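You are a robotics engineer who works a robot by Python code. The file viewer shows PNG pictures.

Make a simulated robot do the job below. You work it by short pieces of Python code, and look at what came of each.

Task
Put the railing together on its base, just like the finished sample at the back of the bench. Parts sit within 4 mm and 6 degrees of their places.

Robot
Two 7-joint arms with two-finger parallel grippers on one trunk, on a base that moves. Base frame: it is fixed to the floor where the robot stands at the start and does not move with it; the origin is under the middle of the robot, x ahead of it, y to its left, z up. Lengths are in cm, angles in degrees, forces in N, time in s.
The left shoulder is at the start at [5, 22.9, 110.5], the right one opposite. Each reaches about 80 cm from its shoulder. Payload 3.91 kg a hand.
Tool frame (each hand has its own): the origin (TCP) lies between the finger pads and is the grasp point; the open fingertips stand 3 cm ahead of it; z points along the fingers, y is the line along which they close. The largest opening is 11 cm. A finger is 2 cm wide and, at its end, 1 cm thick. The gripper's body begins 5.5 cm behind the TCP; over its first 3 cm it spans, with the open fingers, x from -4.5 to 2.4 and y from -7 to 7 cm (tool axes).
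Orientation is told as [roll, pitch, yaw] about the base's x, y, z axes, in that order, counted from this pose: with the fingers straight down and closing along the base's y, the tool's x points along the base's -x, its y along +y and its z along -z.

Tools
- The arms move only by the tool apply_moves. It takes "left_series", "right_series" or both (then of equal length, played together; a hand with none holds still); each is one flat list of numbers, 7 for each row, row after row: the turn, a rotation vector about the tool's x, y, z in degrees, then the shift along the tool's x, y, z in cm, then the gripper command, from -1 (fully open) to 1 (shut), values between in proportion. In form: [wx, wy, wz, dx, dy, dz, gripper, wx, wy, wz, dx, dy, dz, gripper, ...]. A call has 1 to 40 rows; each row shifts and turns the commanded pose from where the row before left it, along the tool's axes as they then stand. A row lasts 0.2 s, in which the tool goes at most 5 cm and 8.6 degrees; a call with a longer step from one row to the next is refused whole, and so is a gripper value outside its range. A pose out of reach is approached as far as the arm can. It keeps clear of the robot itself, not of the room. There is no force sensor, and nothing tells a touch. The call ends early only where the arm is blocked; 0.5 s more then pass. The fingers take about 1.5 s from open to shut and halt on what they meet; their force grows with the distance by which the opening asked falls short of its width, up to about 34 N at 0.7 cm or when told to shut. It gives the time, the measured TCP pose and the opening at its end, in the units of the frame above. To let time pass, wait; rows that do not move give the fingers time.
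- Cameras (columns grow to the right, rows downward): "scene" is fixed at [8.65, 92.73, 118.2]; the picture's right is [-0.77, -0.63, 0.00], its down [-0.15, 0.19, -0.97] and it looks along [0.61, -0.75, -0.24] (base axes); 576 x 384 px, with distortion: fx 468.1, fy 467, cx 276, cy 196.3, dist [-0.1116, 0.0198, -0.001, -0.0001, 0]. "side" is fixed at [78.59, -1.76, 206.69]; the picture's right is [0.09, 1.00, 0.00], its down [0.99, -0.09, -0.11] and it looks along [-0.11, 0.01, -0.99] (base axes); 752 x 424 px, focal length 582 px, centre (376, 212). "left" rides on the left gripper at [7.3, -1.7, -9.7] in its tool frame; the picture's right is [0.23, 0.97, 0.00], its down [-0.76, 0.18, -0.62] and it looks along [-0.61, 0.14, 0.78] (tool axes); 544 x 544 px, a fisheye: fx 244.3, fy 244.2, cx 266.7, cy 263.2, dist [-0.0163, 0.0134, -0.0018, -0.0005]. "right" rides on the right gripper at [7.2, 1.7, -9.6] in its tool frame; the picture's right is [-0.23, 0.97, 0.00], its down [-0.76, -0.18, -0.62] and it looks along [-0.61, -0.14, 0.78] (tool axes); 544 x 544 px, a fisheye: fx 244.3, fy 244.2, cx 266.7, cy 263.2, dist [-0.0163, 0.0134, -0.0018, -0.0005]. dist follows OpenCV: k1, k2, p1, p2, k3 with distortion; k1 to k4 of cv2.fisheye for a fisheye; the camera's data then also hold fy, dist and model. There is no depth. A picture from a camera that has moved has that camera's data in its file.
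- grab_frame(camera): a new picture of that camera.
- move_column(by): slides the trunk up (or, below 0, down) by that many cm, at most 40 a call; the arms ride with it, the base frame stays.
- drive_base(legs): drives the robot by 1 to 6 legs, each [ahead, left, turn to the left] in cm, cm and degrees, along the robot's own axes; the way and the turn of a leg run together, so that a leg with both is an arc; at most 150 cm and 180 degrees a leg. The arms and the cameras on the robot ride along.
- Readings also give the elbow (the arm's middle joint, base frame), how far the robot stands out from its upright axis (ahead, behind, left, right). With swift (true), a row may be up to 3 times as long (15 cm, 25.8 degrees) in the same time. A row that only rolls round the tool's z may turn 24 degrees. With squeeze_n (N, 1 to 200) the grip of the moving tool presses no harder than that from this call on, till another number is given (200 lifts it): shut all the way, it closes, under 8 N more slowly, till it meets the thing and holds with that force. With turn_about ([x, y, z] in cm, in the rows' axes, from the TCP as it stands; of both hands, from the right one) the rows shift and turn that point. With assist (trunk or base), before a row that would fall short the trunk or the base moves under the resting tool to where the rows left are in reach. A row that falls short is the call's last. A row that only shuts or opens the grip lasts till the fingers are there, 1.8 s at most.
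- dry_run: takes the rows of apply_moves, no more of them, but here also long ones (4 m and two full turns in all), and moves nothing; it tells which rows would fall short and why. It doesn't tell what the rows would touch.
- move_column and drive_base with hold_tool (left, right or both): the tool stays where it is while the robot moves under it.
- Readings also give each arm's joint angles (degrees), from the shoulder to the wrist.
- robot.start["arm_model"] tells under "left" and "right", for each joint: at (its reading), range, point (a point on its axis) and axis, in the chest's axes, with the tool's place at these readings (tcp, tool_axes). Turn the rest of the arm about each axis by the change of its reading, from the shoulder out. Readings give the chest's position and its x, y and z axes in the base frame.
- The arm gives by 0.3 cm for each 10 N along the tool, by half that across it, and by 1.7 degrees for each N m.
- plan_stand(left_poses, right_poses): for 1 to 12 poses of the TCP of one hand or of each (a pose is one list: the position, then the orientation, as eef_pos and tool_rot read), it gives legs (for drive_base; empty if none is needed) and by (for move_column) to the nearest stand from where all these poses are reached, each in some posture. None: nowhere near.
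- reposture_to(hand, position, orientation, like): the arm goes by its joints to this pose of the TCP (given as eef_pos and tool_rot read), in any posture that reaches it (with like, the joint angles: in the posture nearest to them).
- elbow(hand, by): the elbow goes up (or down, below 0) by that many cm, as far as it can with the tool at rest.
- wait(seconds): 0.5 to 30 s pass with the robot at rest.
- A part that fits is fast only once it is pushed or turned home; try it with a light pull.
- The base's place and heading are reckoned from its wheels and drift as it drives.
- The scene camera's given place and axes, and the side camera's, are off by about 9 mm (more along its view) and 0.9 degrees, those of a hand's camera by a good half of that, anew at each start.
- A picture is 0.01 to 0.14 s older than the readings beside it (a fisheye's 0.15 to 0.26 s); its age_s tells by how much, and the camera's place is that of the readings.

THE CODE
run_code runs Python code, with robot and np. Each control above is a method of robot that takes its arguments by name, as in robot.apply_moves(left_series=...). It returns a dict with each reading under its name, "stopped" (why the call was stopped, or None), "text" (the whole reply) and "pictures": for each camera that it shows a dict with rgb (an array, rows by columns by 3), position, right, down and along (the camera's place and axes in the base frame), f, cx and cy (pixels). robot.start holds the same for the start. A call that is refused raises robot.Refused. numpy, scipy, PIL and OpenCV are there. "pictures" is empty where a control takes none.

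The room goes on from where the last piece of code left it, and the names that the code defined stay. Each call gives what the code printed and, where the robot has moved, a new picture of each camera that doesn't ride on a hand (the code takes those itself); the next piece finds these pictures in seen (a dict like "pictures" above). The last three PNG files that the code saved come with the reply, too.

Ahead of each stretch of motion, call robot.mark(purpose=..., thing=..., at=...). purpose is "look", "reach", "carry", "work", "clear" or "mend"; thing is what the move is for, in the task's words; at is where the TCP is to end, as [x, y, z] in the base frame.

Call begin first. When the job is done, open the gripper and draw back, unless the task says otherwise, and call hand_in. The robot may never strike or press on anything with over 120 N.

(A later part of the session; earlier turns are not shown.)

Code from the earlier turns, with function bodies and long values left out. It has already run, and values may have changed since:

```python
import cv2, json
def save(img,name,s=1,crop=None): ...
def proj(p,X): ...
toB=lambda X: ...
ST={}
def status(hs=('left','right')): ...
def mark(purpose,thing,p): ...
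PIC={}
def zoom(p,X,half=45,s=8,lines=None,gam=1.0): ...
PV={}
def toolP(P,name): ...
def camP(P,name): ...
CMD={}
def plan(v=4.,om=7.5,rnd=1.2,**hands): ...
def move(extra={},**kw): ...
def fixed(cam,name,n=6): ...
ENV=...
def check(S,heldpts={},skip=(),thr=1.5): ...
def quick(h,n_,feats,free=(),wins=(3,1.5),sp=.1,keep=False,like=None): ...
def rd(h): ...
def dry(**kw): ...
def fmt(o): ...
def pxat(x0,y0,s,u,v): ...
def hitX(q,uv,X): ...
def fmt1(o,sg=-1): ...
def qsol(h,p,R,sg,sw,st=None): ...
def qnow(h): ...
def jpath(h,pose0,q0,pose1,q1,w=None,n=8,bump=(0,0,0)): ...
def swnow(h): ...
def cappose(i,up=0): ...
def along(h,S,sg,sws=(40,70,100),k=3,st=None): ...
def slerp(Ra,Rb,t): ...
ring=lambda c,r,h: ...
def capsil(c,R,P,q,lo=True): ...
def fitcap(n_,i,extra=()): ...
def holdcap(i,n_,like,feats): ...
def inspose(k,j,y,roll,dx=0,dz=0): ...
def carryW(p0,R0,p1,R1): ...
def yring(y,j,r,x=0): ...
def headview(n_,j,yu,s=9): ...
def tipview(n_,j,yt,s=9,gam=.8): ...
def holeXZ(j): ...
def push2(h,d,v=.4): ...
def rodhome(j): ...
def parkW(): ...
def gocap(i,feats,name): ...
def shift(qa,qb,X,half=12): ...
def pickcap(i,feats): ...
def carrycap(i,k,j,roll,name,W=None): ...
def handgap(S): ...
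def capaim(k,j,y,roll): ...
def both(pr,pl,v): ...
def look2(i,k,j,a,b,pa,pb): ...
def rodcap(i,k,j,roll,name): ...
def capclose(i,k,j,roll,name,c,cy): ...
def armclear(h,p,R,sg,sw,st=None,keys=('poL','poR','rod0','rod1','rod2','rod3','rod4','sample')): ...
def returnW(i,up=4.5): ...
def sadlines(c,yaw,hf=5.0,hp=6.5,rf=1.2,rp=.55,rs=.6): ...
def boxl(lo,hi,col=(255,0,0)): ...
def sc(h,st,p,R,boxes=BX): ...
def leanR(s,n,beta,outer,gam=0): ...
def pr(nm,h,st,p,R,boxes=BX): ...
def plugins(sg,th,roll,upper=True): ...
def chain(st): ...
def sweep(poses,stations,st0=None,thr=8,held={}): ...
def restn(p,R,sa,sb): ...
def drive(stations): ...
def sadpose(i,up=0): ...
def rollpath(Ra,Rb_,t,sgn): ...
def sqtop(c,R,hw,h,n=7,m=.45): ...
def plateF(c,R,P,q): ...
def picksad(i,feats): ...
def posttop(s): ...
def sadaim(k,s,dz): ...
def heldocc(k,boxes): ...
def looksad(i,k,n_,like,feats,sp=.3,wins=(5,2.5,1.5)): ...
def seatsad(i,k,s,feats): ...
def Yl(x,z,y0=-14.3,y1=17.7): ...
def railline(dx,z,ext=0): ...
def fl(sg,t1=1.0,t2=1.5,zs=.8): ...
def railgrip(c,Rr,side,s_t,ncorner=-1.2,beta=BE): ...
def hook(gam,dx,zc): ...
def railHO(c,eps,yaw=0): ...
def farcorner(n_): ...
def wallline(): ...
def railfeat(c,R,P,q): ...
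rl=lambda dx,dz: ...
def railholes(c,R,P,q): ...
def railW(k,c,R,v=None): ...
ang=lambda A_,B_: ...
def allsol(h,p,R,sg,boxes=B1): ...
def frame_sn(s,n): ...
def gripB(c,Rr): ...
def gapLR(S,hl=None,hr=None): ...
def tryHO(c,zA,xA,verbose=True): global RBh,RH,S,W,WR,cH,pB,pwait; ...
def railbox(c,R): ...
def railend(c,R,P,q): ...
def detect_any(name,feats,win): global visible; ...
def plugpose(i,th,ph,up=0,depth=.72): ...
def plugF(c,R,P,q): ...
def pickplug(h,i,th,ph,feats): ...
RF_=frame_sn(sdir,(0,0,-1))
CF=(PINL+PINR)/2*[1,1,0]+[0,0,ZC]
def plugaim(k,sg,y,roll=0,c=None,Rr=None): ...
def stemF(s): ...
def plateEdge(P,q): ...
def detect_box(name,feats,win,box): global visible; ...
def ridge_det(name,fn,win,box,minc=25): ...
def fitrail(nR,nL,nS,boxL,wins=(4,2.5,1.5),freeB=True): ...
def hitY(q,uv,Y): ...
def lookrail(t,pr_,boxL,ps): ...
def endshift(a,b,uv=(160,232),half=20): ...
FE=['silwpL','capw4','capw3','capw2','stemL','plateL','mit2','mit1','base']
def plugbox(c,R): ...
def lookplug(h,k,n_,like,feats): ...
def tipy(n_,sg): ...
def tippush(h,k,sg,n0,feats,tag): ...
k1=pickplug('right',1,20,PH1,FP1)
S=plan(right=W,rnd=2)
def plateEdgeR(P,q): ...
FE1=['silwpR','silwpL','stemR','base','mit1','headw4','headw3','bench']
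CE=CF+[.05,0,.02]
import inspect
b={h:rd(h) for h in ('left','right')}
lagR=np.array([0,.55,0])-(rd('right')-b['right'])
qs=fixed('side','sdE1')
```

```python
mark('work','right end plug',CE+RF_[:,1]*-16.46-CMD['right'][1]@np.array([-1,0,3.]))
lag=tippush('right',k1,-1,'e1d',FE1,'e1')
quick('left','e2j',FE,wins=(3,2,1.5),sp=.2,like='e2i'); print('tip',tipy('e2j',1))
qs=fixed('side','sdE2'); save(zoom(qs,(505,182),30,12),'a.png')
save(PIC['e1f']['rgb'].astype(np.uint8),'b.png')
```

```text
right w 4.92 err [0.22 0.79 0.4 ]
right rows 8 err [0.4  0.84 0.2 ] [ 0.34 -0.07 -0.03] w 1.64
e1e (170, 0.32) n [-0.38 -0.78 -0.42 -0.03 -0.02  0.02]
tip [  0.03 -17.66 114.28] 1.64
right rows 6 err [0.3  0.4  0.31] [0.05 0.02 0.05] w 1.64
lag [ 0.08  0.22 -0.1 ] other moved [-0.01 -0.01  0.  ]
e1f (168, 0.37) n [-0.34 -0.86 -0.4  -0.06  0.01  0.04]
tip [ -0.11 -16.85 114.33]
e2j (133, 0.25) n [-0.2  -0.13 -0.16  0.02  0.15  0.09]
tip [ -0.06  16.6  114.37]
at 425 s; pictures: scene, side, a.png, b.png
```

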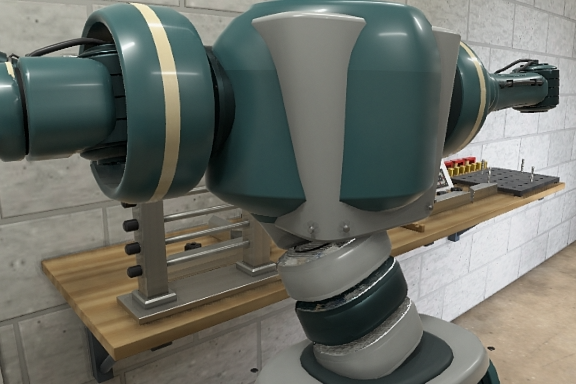

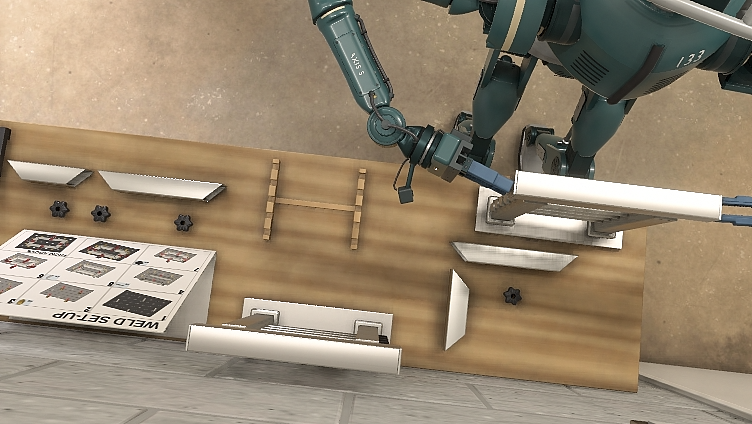

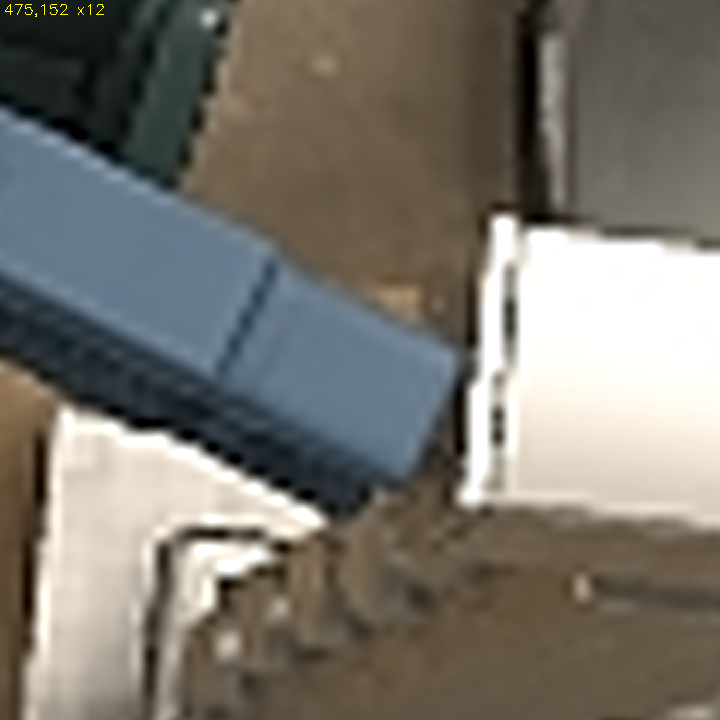

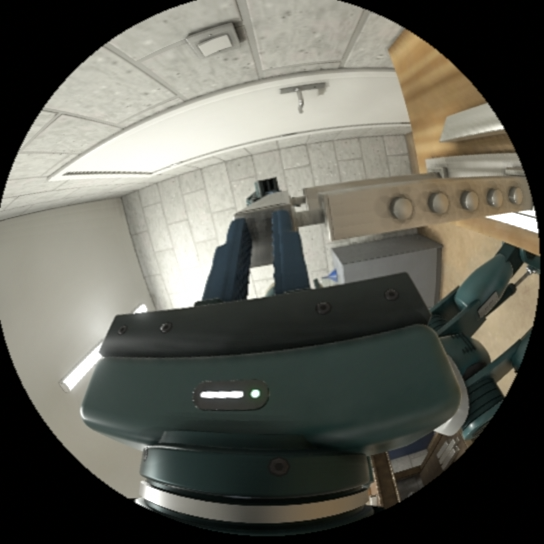

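```python
mark('work','right end plug',CMD['right'][0]+[0,.5,0])
b={h:rd(h) for h in ('left','right')}
move(v=.25,left=[(CMD['left'][0]+[0,-.2,0],None,None)],right=[(CMD['right'][0]+[0,.5,0],None,None)])
print('right moved',rd('right')-b['right'],'left moved',rd('left')-b['left'])
quick('right','e1g',FE1,wins=(3,2,1.5),sp=.2,like='e1f'); print('tip',tipy('e1g',-1))
quick('left','e2k',FE,wins=(3,2,1.5),sp=.2,like='e2j'); print('tip',tipy('e2k',1))
qs=fixed('side','sdE3'); save(np.hstack([np.array(zoom(qs,(505,182),30,12)),np.array(zoom(qs,(715,207),30,12))]),'a.png')
```

```text
left rows 4 err [ 0.25 -0.08  0.31] [ 0.04 -0.2  -0.1 ] w 1.62
right rows 4 err [0.45 0.3  0.28] [ 0.11 -0.04 -0.26] w 1.64
right moved [0.04 0.03 0.  ] left moved [-0.01  0.01  0.01]
e1g (164, 0.36) n [-0.44 -0.71 -0.31 -0.08  0.03 -0.02]
tip [ -0.02 -16.72 114.37]
e2k (136, 0.34) n [-0.32 -0.26 -0.11 -0.04  0.11  0.09]
tip [ -0.06  16.58 114.36]
at 426 s; pictures: scene, side, a.png
```

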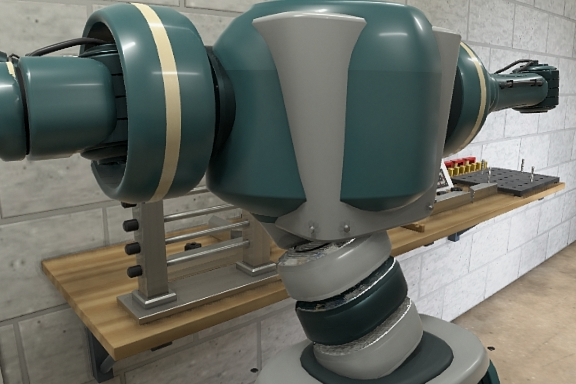

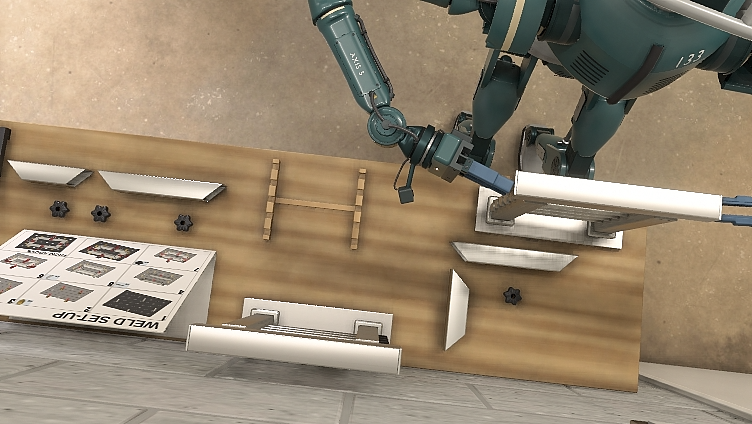

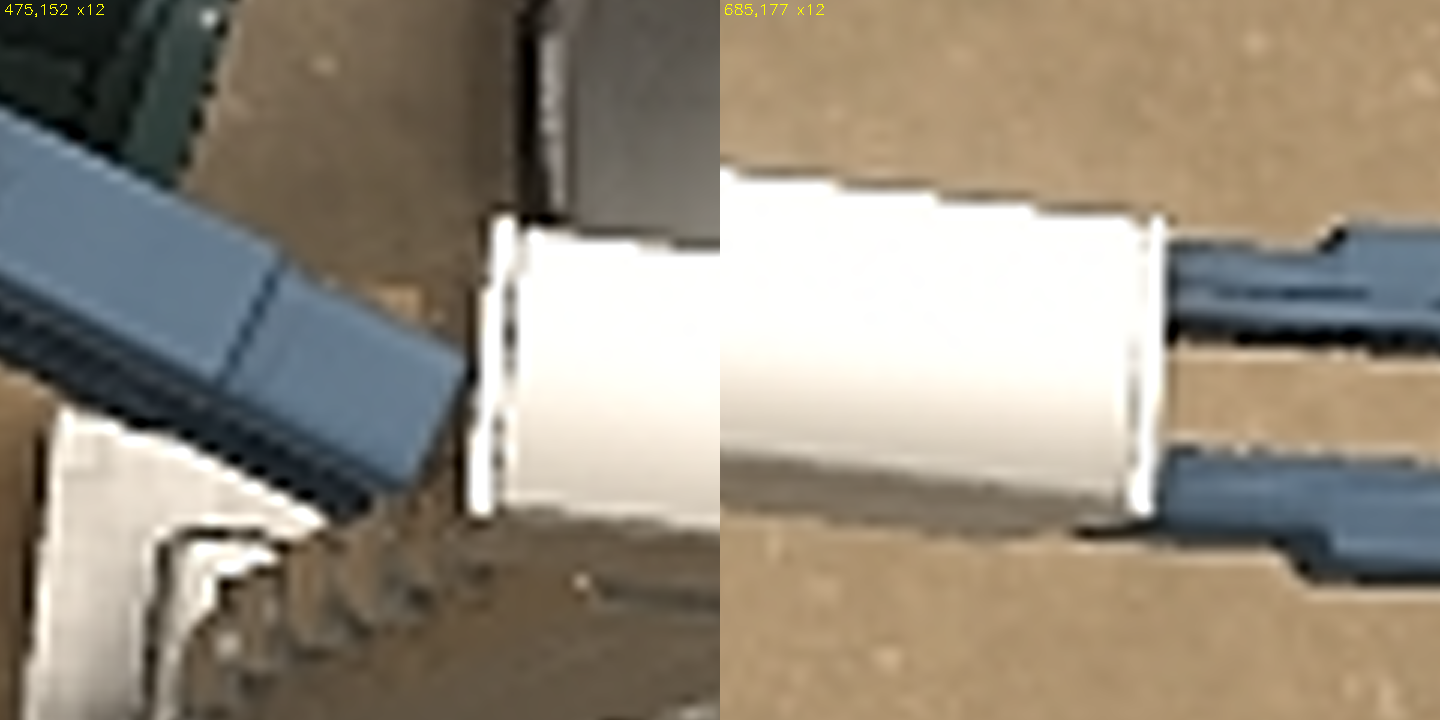

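```python
qs=fixed('side','sdE4',16)
save(np.hstack([np.array(zoom(qs,(515,183),18,20,gam=2.5)),np.array(zoom(qs,(399,360),18,20,gam=2.5))]),'a.png')
q=camP(PV,'e1g'); 
save(zoom(q,np.array([1.9,-16.2,114.25]),45,12),'b.png')
```

```text
at 426 s; pictures: a.png, b.png
```

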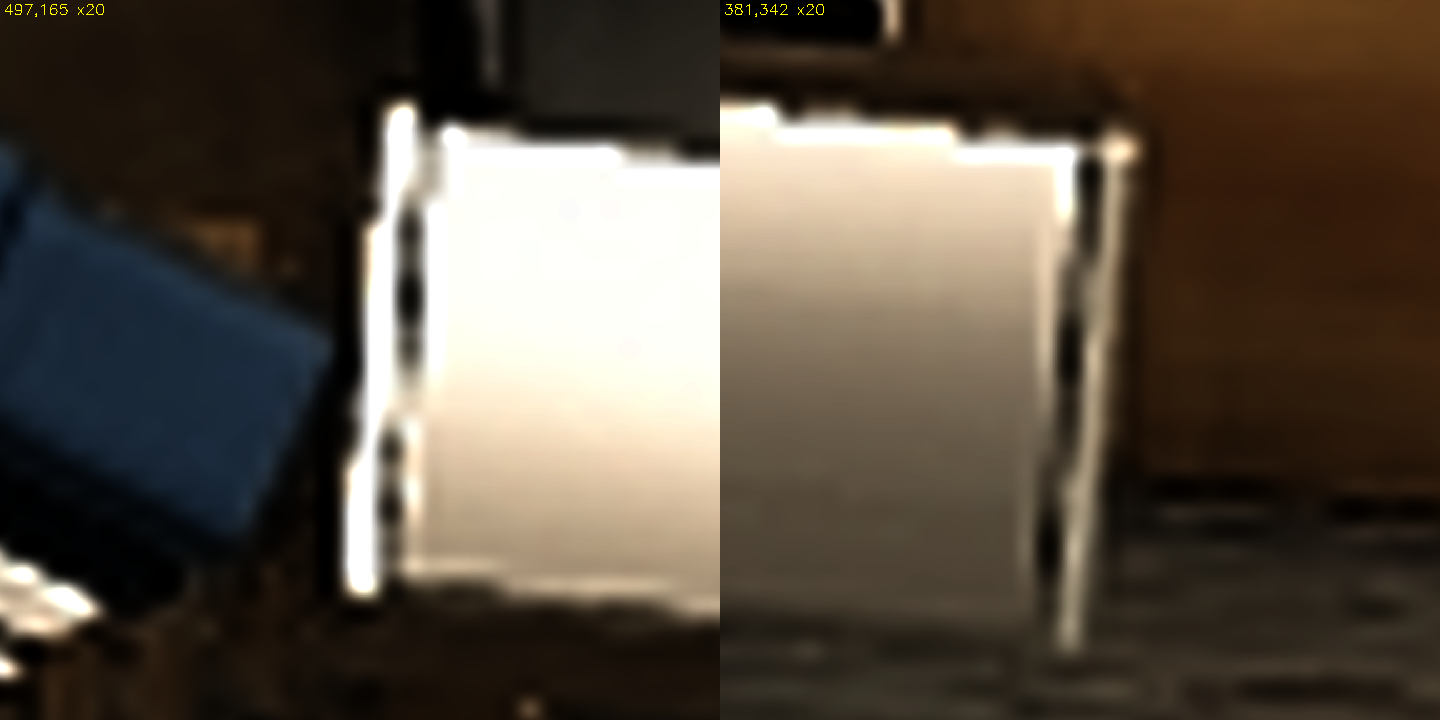

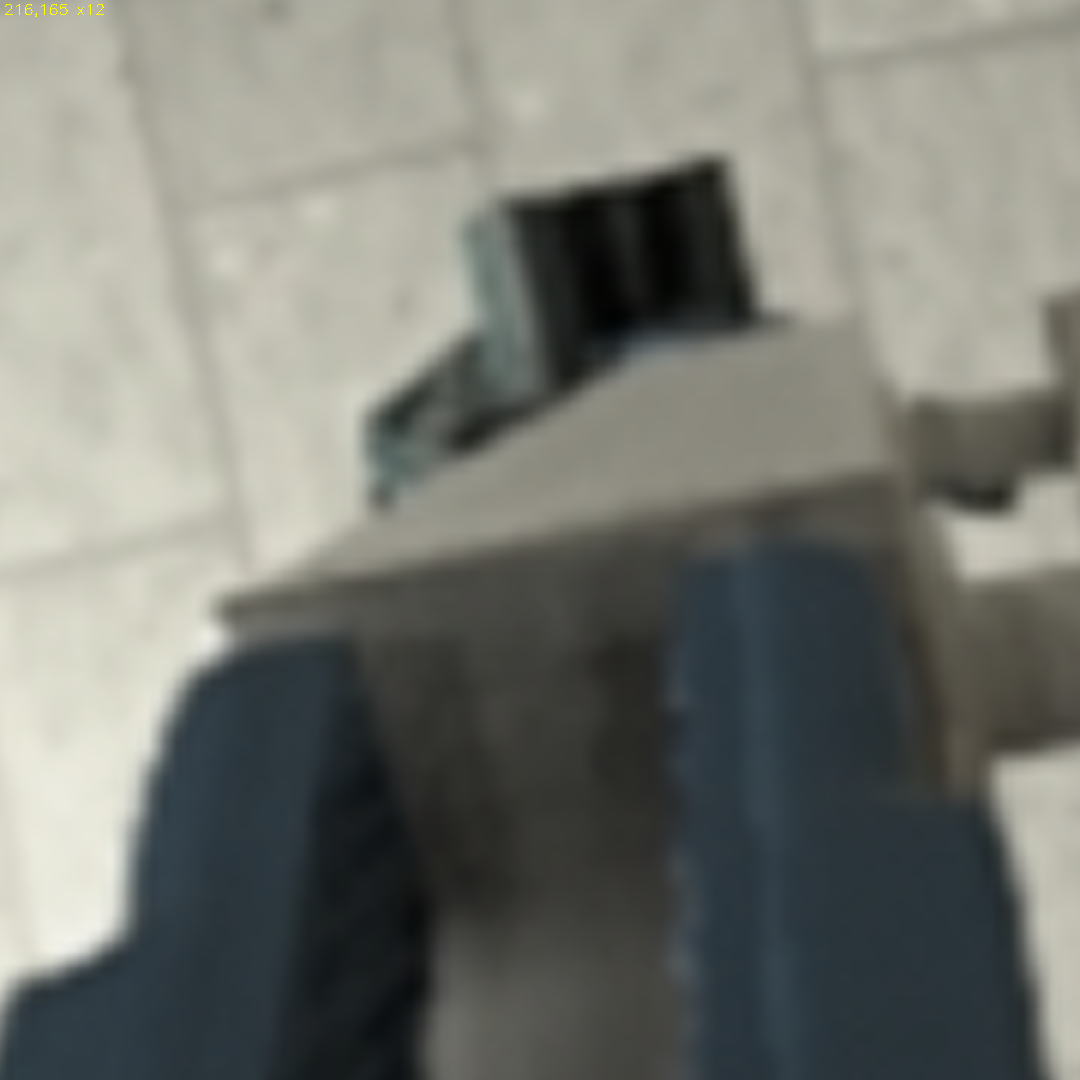

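```python
from scipy.ndimage import map_coordinates
g=qs['rgb'].astype(float).mean(2)
def prof(u0,v0,sg,slope=-.095,hw=8):
    s=np.arange(-6,6.01,.5); out=[]
    for t in np.linspace(-hw,hw,33): out.append(map_coordinates(g,[v0+t+0*s,u0+slope*t+sg*s],order=3))
    return s,np.mean(out,0)
for nm,a in [('mine right',(517.0,183,-1)),('sample left',(398.3,361,1)),('mine left',(719.5,208,1)),('sample right',(189,338,-1))]:
    s,p=prof(*a); print(nm,np.round(p).astype(int).tolist())
print(s.tolist())
save(np.hstack([np.array(zoom(qs,(719,208),18,20,gam=2.5)),np.array(zoom(qs,(189,338),18,20,gam=2.5))]),'a.png')
print(proj(qs,np.array([[0,y,116.25] for y in (-16.45,-16.3,-16,16,16.3,16.45)])))
```

```text
mine right [243, 243, 243, 243, 242, 242, 243, 241, 238, 244, 256, 237, 183, 159, 205, 265, 267, 195, 95, 42, 54, 80, 89, 90, 97]
sample left [182, 182, 182, 183, 183, 182, 180, 187, 198, 188, 146, 117, 142, 192, 205, 168, 117, 89, 89, 95, 98, 97, 98, 99, 99]
mine left [240, 240, 240, 240, 240, 240, 239, 239, 242, 243, 232, 215, 220, 250, 258, 208, 137, 104, 109, 119, 121, 120, 120, 122, 123]
sample right [193, 192, 192, 191, 191, 191, 190, 189, 190, 198, 201, 175, 130, 118, 161, 207, 203, 159, 115, 96, 98, 104, 105, 104, 104]
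[-6.0, -5.5, -5.0, -4.5, -4.0, -3.5, -3.0, -2.5, -2.0, -1.5, -1.0, -0.5, 0.0, 0.5, 1.0, 1.5, 2.0, 2.5, 3.0, 3.5, 4.0, 4.5, 5.0, 5.5, 6.0]
[[513.78 181.05]
 [514.73 181.16]
 [516.62 181.39]
 [719.01 206.26]
 [720.91 206.49]
 [721.87 206.61]]
at 426 s; pictures: a.png
```

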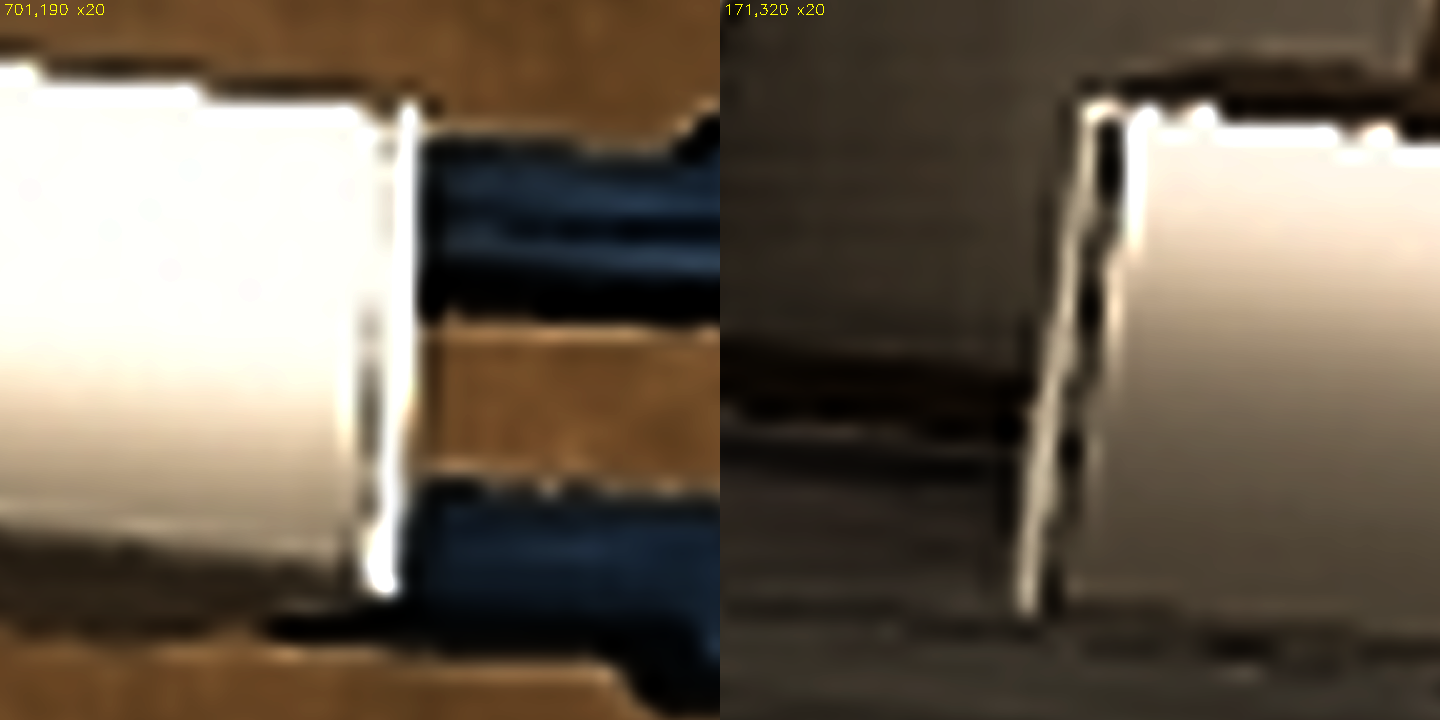

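```python
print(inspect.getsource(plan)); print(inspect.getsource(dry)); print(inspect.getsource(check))
pl,Rl=CMD['left']; pr,Rr_=CMD['right']; print(pl,pr)
OUT=dict(left=[(pl+[0,2.5,0.3],None,2.0),(pl+[-5,11,1.5],None,11)],right=[(pr+[-.3,-2.5,0],None,2.0),(pr+[-5,-11,0],None,11)])
S=plan(v=2,**OUT); dry(S)
```

```text
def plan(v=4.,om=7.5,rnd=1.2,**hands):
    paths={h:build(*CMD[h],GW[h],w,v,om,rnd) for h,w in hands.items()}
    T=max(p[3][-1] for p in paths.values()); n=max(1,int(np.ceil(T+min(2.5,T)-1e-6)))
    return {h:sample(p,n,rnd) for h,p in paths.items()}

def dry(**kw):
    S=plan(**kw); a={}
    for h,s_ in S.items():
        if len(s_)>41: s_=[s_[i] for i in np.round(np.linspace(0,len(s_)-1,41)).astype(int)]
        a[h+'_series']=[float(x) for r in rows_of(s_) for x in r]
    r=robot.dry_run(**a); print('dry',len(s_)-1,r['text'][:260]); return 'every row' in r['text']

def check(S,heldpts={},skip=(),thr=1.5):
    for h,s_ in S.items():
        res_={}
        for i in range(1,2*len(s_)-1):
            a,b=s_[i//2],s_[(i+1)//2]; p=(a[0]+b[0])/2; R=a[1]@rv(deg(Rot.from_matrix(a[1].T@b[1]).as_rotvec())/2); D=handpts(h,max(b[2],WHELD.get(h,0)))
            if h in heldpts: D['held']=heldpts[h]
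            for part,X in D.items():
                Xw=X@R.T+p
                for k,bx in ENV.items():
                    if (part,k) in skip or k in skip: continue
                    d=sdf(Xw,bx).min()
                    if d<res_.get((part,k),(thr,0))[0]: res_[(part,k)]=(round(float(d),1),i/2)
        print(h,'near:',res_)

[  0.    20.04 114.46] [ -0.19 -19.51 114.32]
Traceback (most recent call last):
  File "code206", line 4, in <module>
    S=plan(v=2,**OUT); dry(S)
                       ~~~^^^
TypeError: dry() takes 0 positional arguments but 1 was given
at 426 s; pictures: none, as the robot has not moved
```

```python
dry(v=2,**OUT); check(S,thr=1.0); print(list(ENV))
```

```text
dry 9 every row is in reach
left near: {}
right near: {('fingers', 'hrail'): (0.5, 0.5)}
['bench', 'wall', 'base', 'coL', 'coR', 'mit1', 'mit2', 'mit3', 'sample', 'sbase', 'poL', 'poR', 'sheet82', 'sheet85', 'sheet88', 'sheet91', 'sheet94', 'sheet106', 'rod0', 'rod1', 'rod2', 'rod3', 'rod4', 'bar1', 'bar2', 'knob', 'pinL', 'pinR', 'hrail']
at 426 s; pictures: scene, side
```

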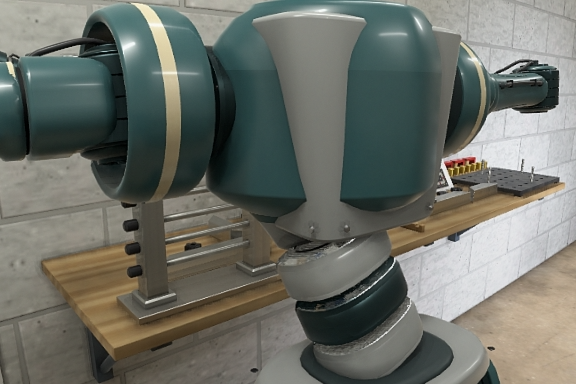

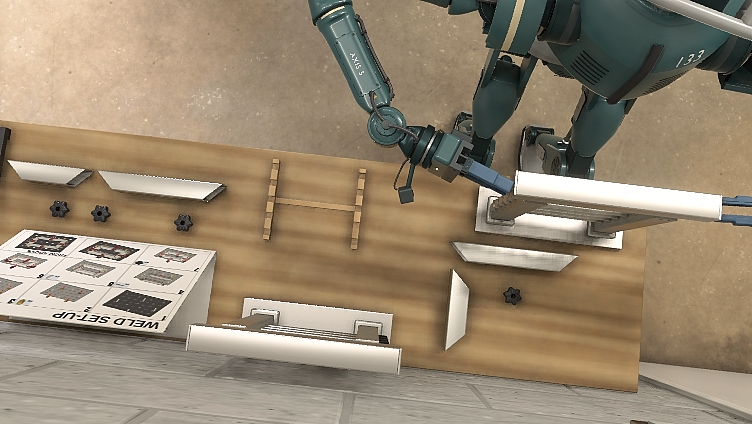

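```python
print('scene cam in B',toB(np.array([8.65,92.73,118.2])), 'elbow',toB(ST['left_elbow']))
save(PIC['e2k']['rgb'].astype(np.uint8),'a.png')
```

```text
scene cam in B [-70.96  38.85 118.2 ] elbow [-23.38  55.73 116.01]
at 426 s; pictures: a.png
```

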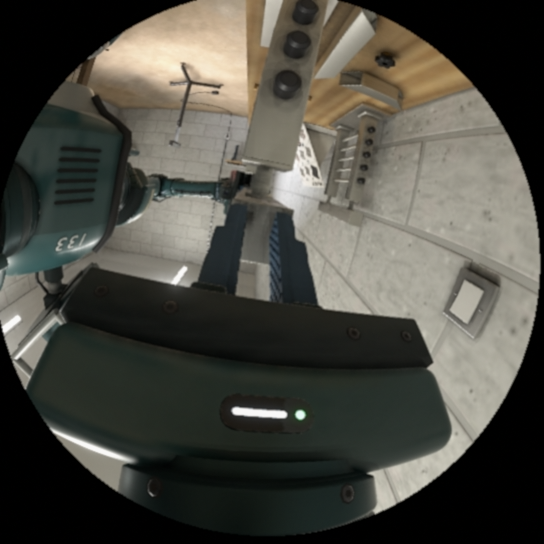

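```python
mark('clear','railing',OUT['right'][-1][0])
move(v=2,**OUT); status()
quick('right','fR',FE1,wins=(4,3,2,1.5),sp=.3,like='e1g'); quick('left','fL',FE,wins=(4,3,2,1.5),sp=.3,like='e2k')
save(np.hstack([cv2.resize(PIC[n]['rgb'].astype(np.uint8),None,fx=1.4,fy=1.4,interpolation=cv2.INTER_CUBIC) for n in ('fR','fL')]),'a.png')
```

```text
left rows 9 err [ 0.1  -0.17  0.24] [ 0.14 -0.07 -0.18] w 11.02
right rows 9 err [0.46 0.81 0.12] [ 0.17 -0.16 -0.06] w 10.96
left [ -4.89  30.87 116.2 ] z [0.003, -0.939, -0.344] x [0.007, 0.344, -0.939] w 11.02 q [86, 108, -74, 121, 164, -77, -74] elb [-33.  56. 117.]
right [ -4.74 -29.71 114.44] z [0.343, 0.939, 0.003] x [0.939, -0.343, 0.0] w 10.96 q [56, 113, -69, 122, 13, 64, -17] elb [-40. -49. 122.]
stand [-34.07   2.82  -3.59 115.93] t 428.3
fR (216, 0.24) n [-0.3  -0.54 -0.41 -0.14  0.01  0.06]
fL (180, 0.31) n [-0.26 -0.24 -0.08 -0.01  0.12  0.13]
at 428 s; pictures: scene, side, a.png
```

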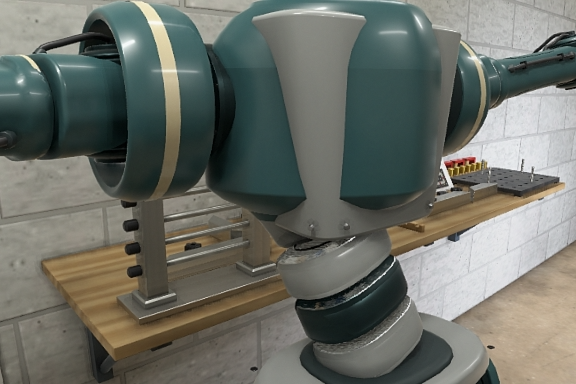

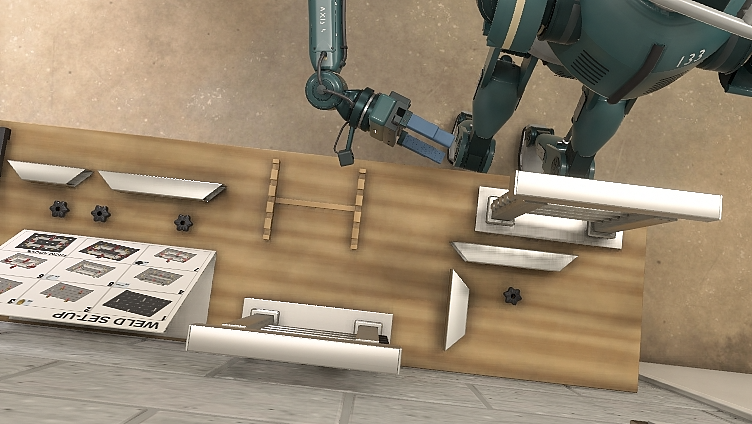

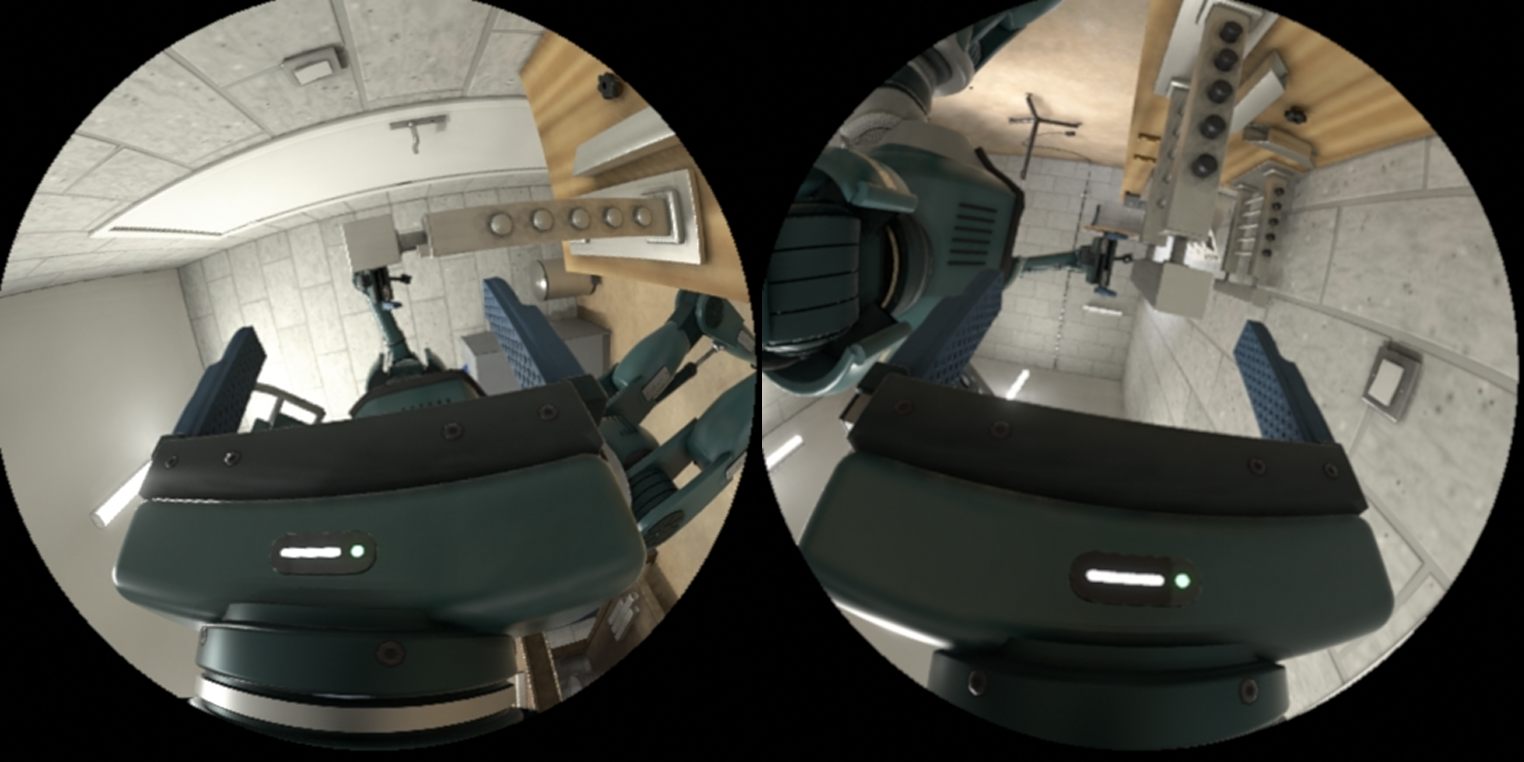

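```python
def ends(sg):
    y=16.43*sg; return [(np.array([[2,y,116.25],[2,y,112.25],[-2,y,112.25],[-2,y,116.25],[2,y,116.25]]),(0,255,0))]
qR,qL=camP(PV,'fR'),camP(PV,'fL')
save(np.hstack([zoom(qR,np.array([0,-16,112]),48,8,lines=ends(-1)),zoom(qL,np.array([0,16,112]),48,8,lines=ends(1))]),'a.png')
qs=fixed('side','sdF',16); g=qs['rgb'].astype(float).mean(2)
for nm,a in [('mine right',(517.0,183,-1)),('sample left',(398.3,361,1)),('mine left',(719.5,208,1)),('sample right',(189,338,-1))]:
    s,p=prof(*a); print(nm,np.round(p).astype(int).tolist())
s0=robot.start['pictures']['side']['rgb']
save(np.vstack([cv2.resize(x.astype(np.uint8),None,fx=1.8,fy=1.8,interpolation=cv2.INTER_CUBIC) for x in (s0,qs['rgb'])]),'b.png')
qc=fixed('scene','scF',8); c0=robot.start['pictures']['scene']['rgb']
save(np.vstack([cv2.resize(x.astype(np.uint8),None,fx=2,fy=2,interpolation=cv2.INTER_CUBIC) for x in (c0,qc['rgb'])]),'c.png')
```

```text
mine right [243, 242, 242, 242, 241, 242, 242, 240, 237, 244, 254, 234, 184, 167, 214, 267, 262, 191, 103, 62, 76, 96, 97, 93, 93]
sample left [182, 182, 182, 183, 183, 182, 180, 187, 198, 188, 146, 117, 142, 192, 206, 168, 116, 87, 86, 92, 95, 95, 97, 99, 99]
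mine left [240, 240, 240, 240, 241, 240, 239, 239, 242, 245, 234, 216, 217, 243, 258, 226, 170, 139, 141, 151, 154, 153, 152, 152, 152]
sample right [193, 192, 192, 191, 191, 191, 190, 189, 190, 198, 201, 175, 129, 118, 161, 207, 202, 159, 116, 96, 98, 104, 105, 104, 103]
at 428 s; pictures: a.png, b.png, c.png
```

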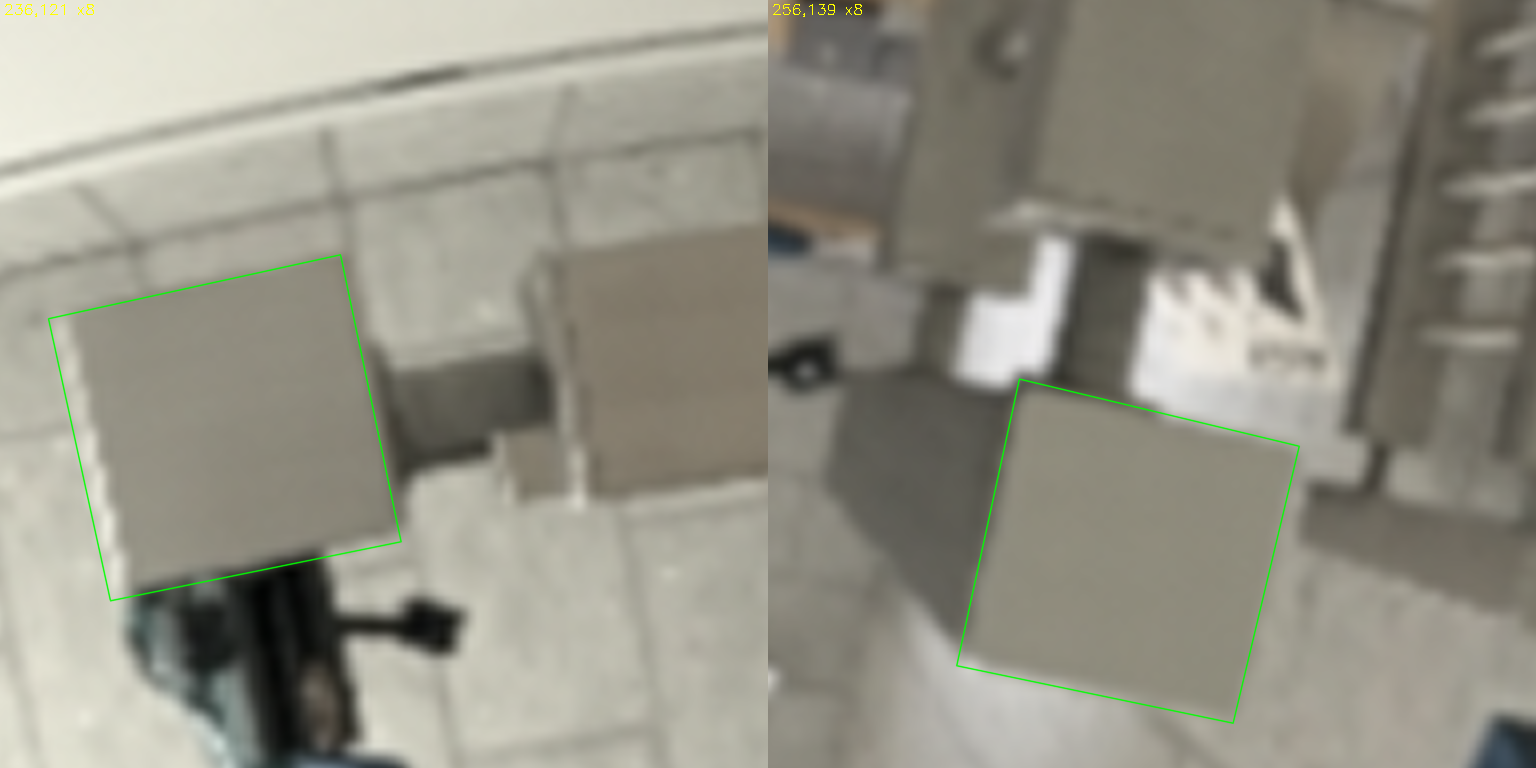

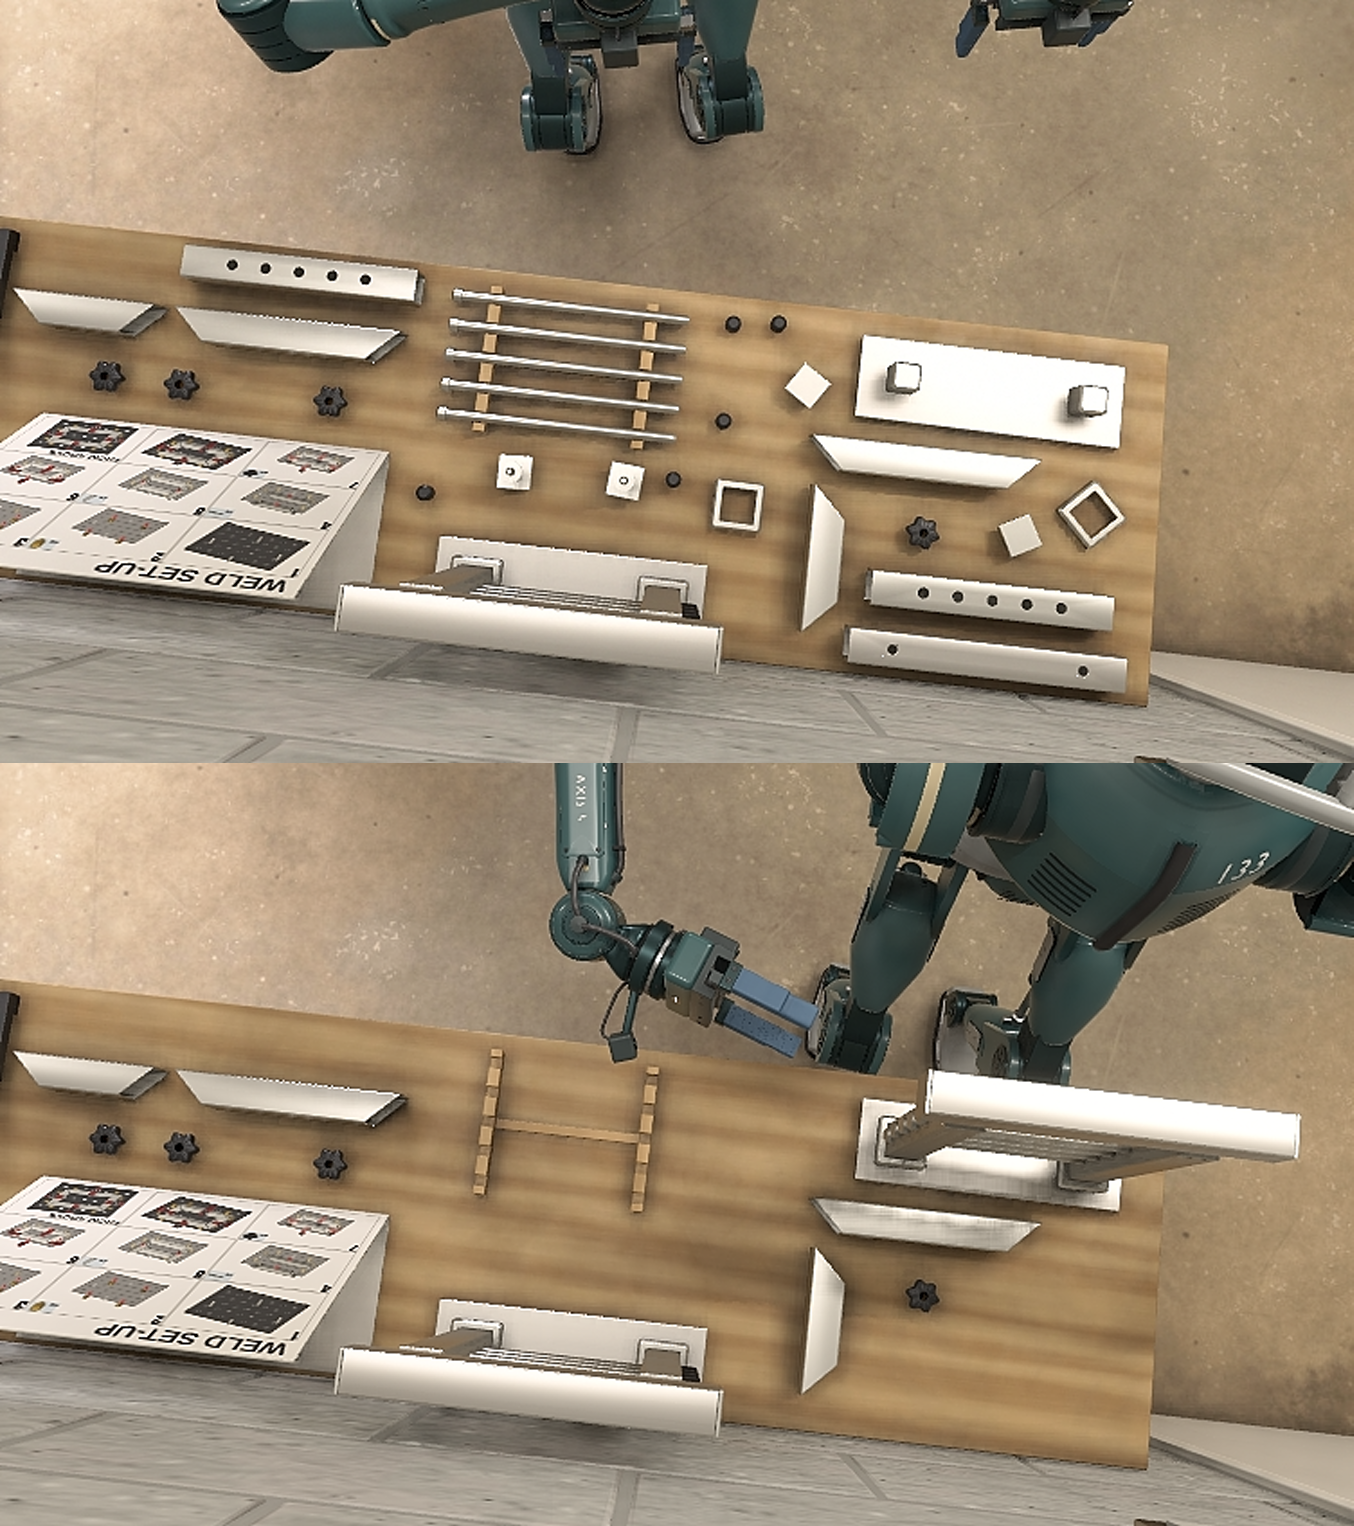

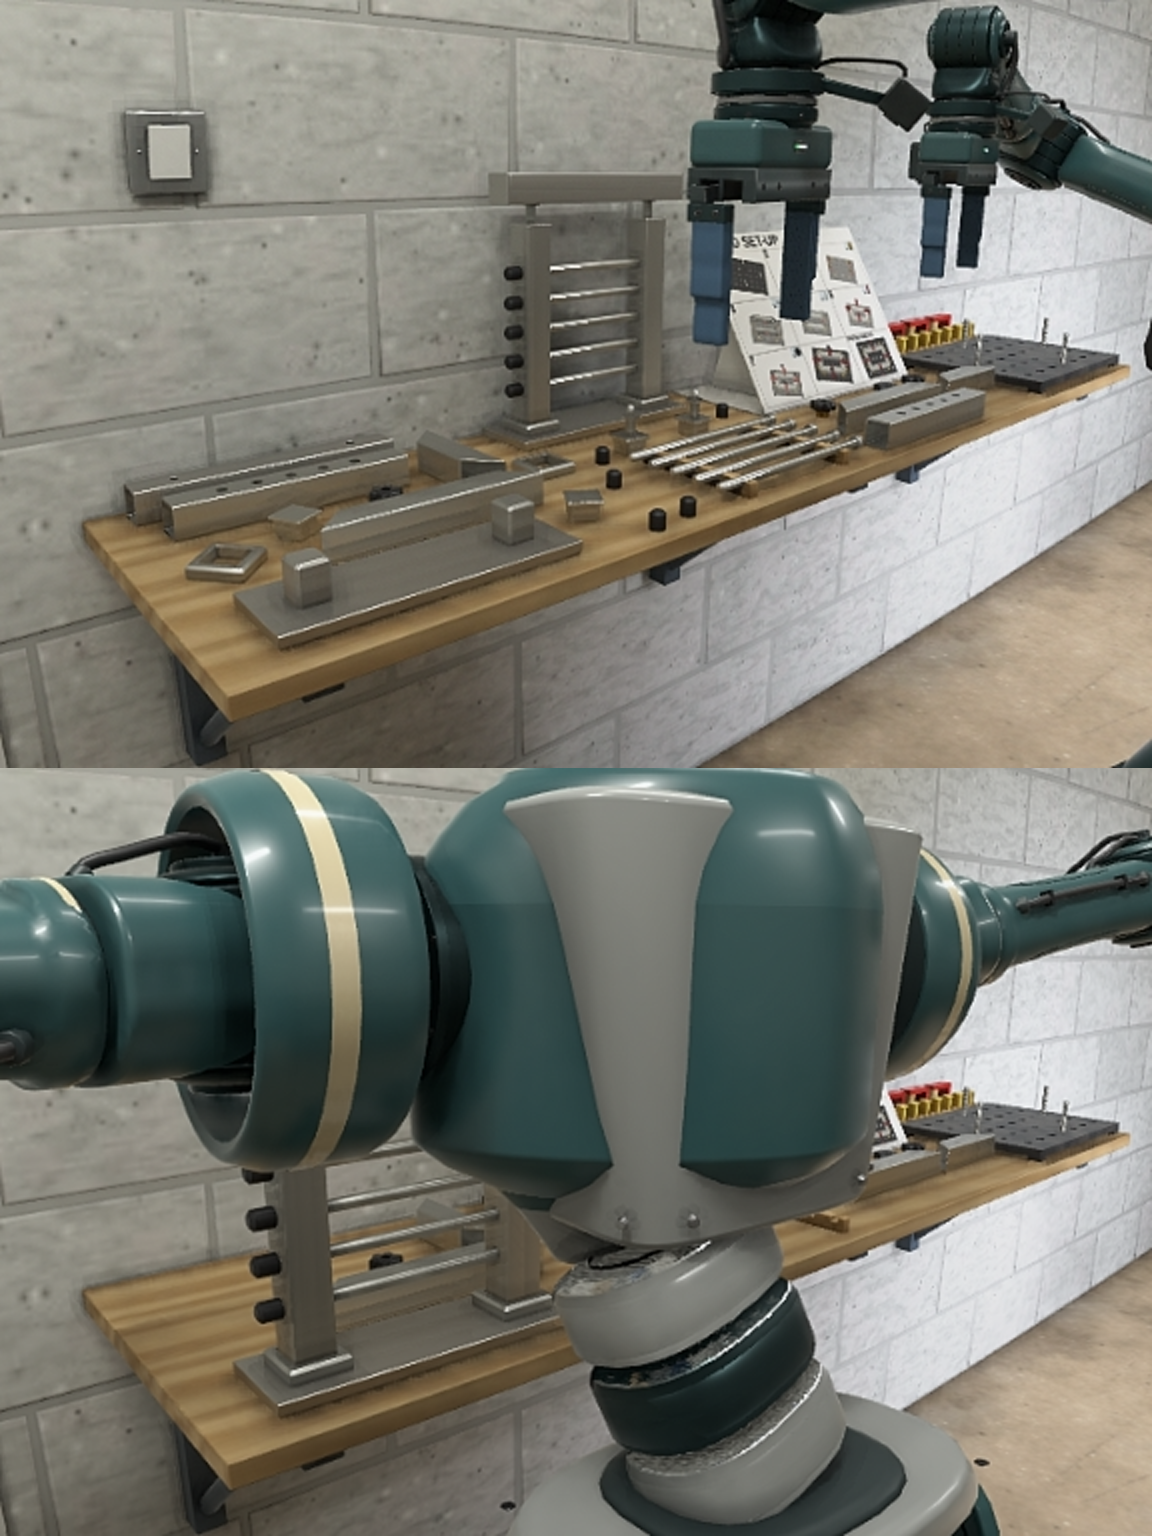

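```python
save(np.hstack([zoom(qR,np.array([0,-13,96]),96,4),zoom(qL,np.array([0,14,97]),96,4)]),'a.png')
save(zoom(qc,(195,262),90,7),'b.png')
```

```text
at 428 s; pictures: a.png, b.png
```

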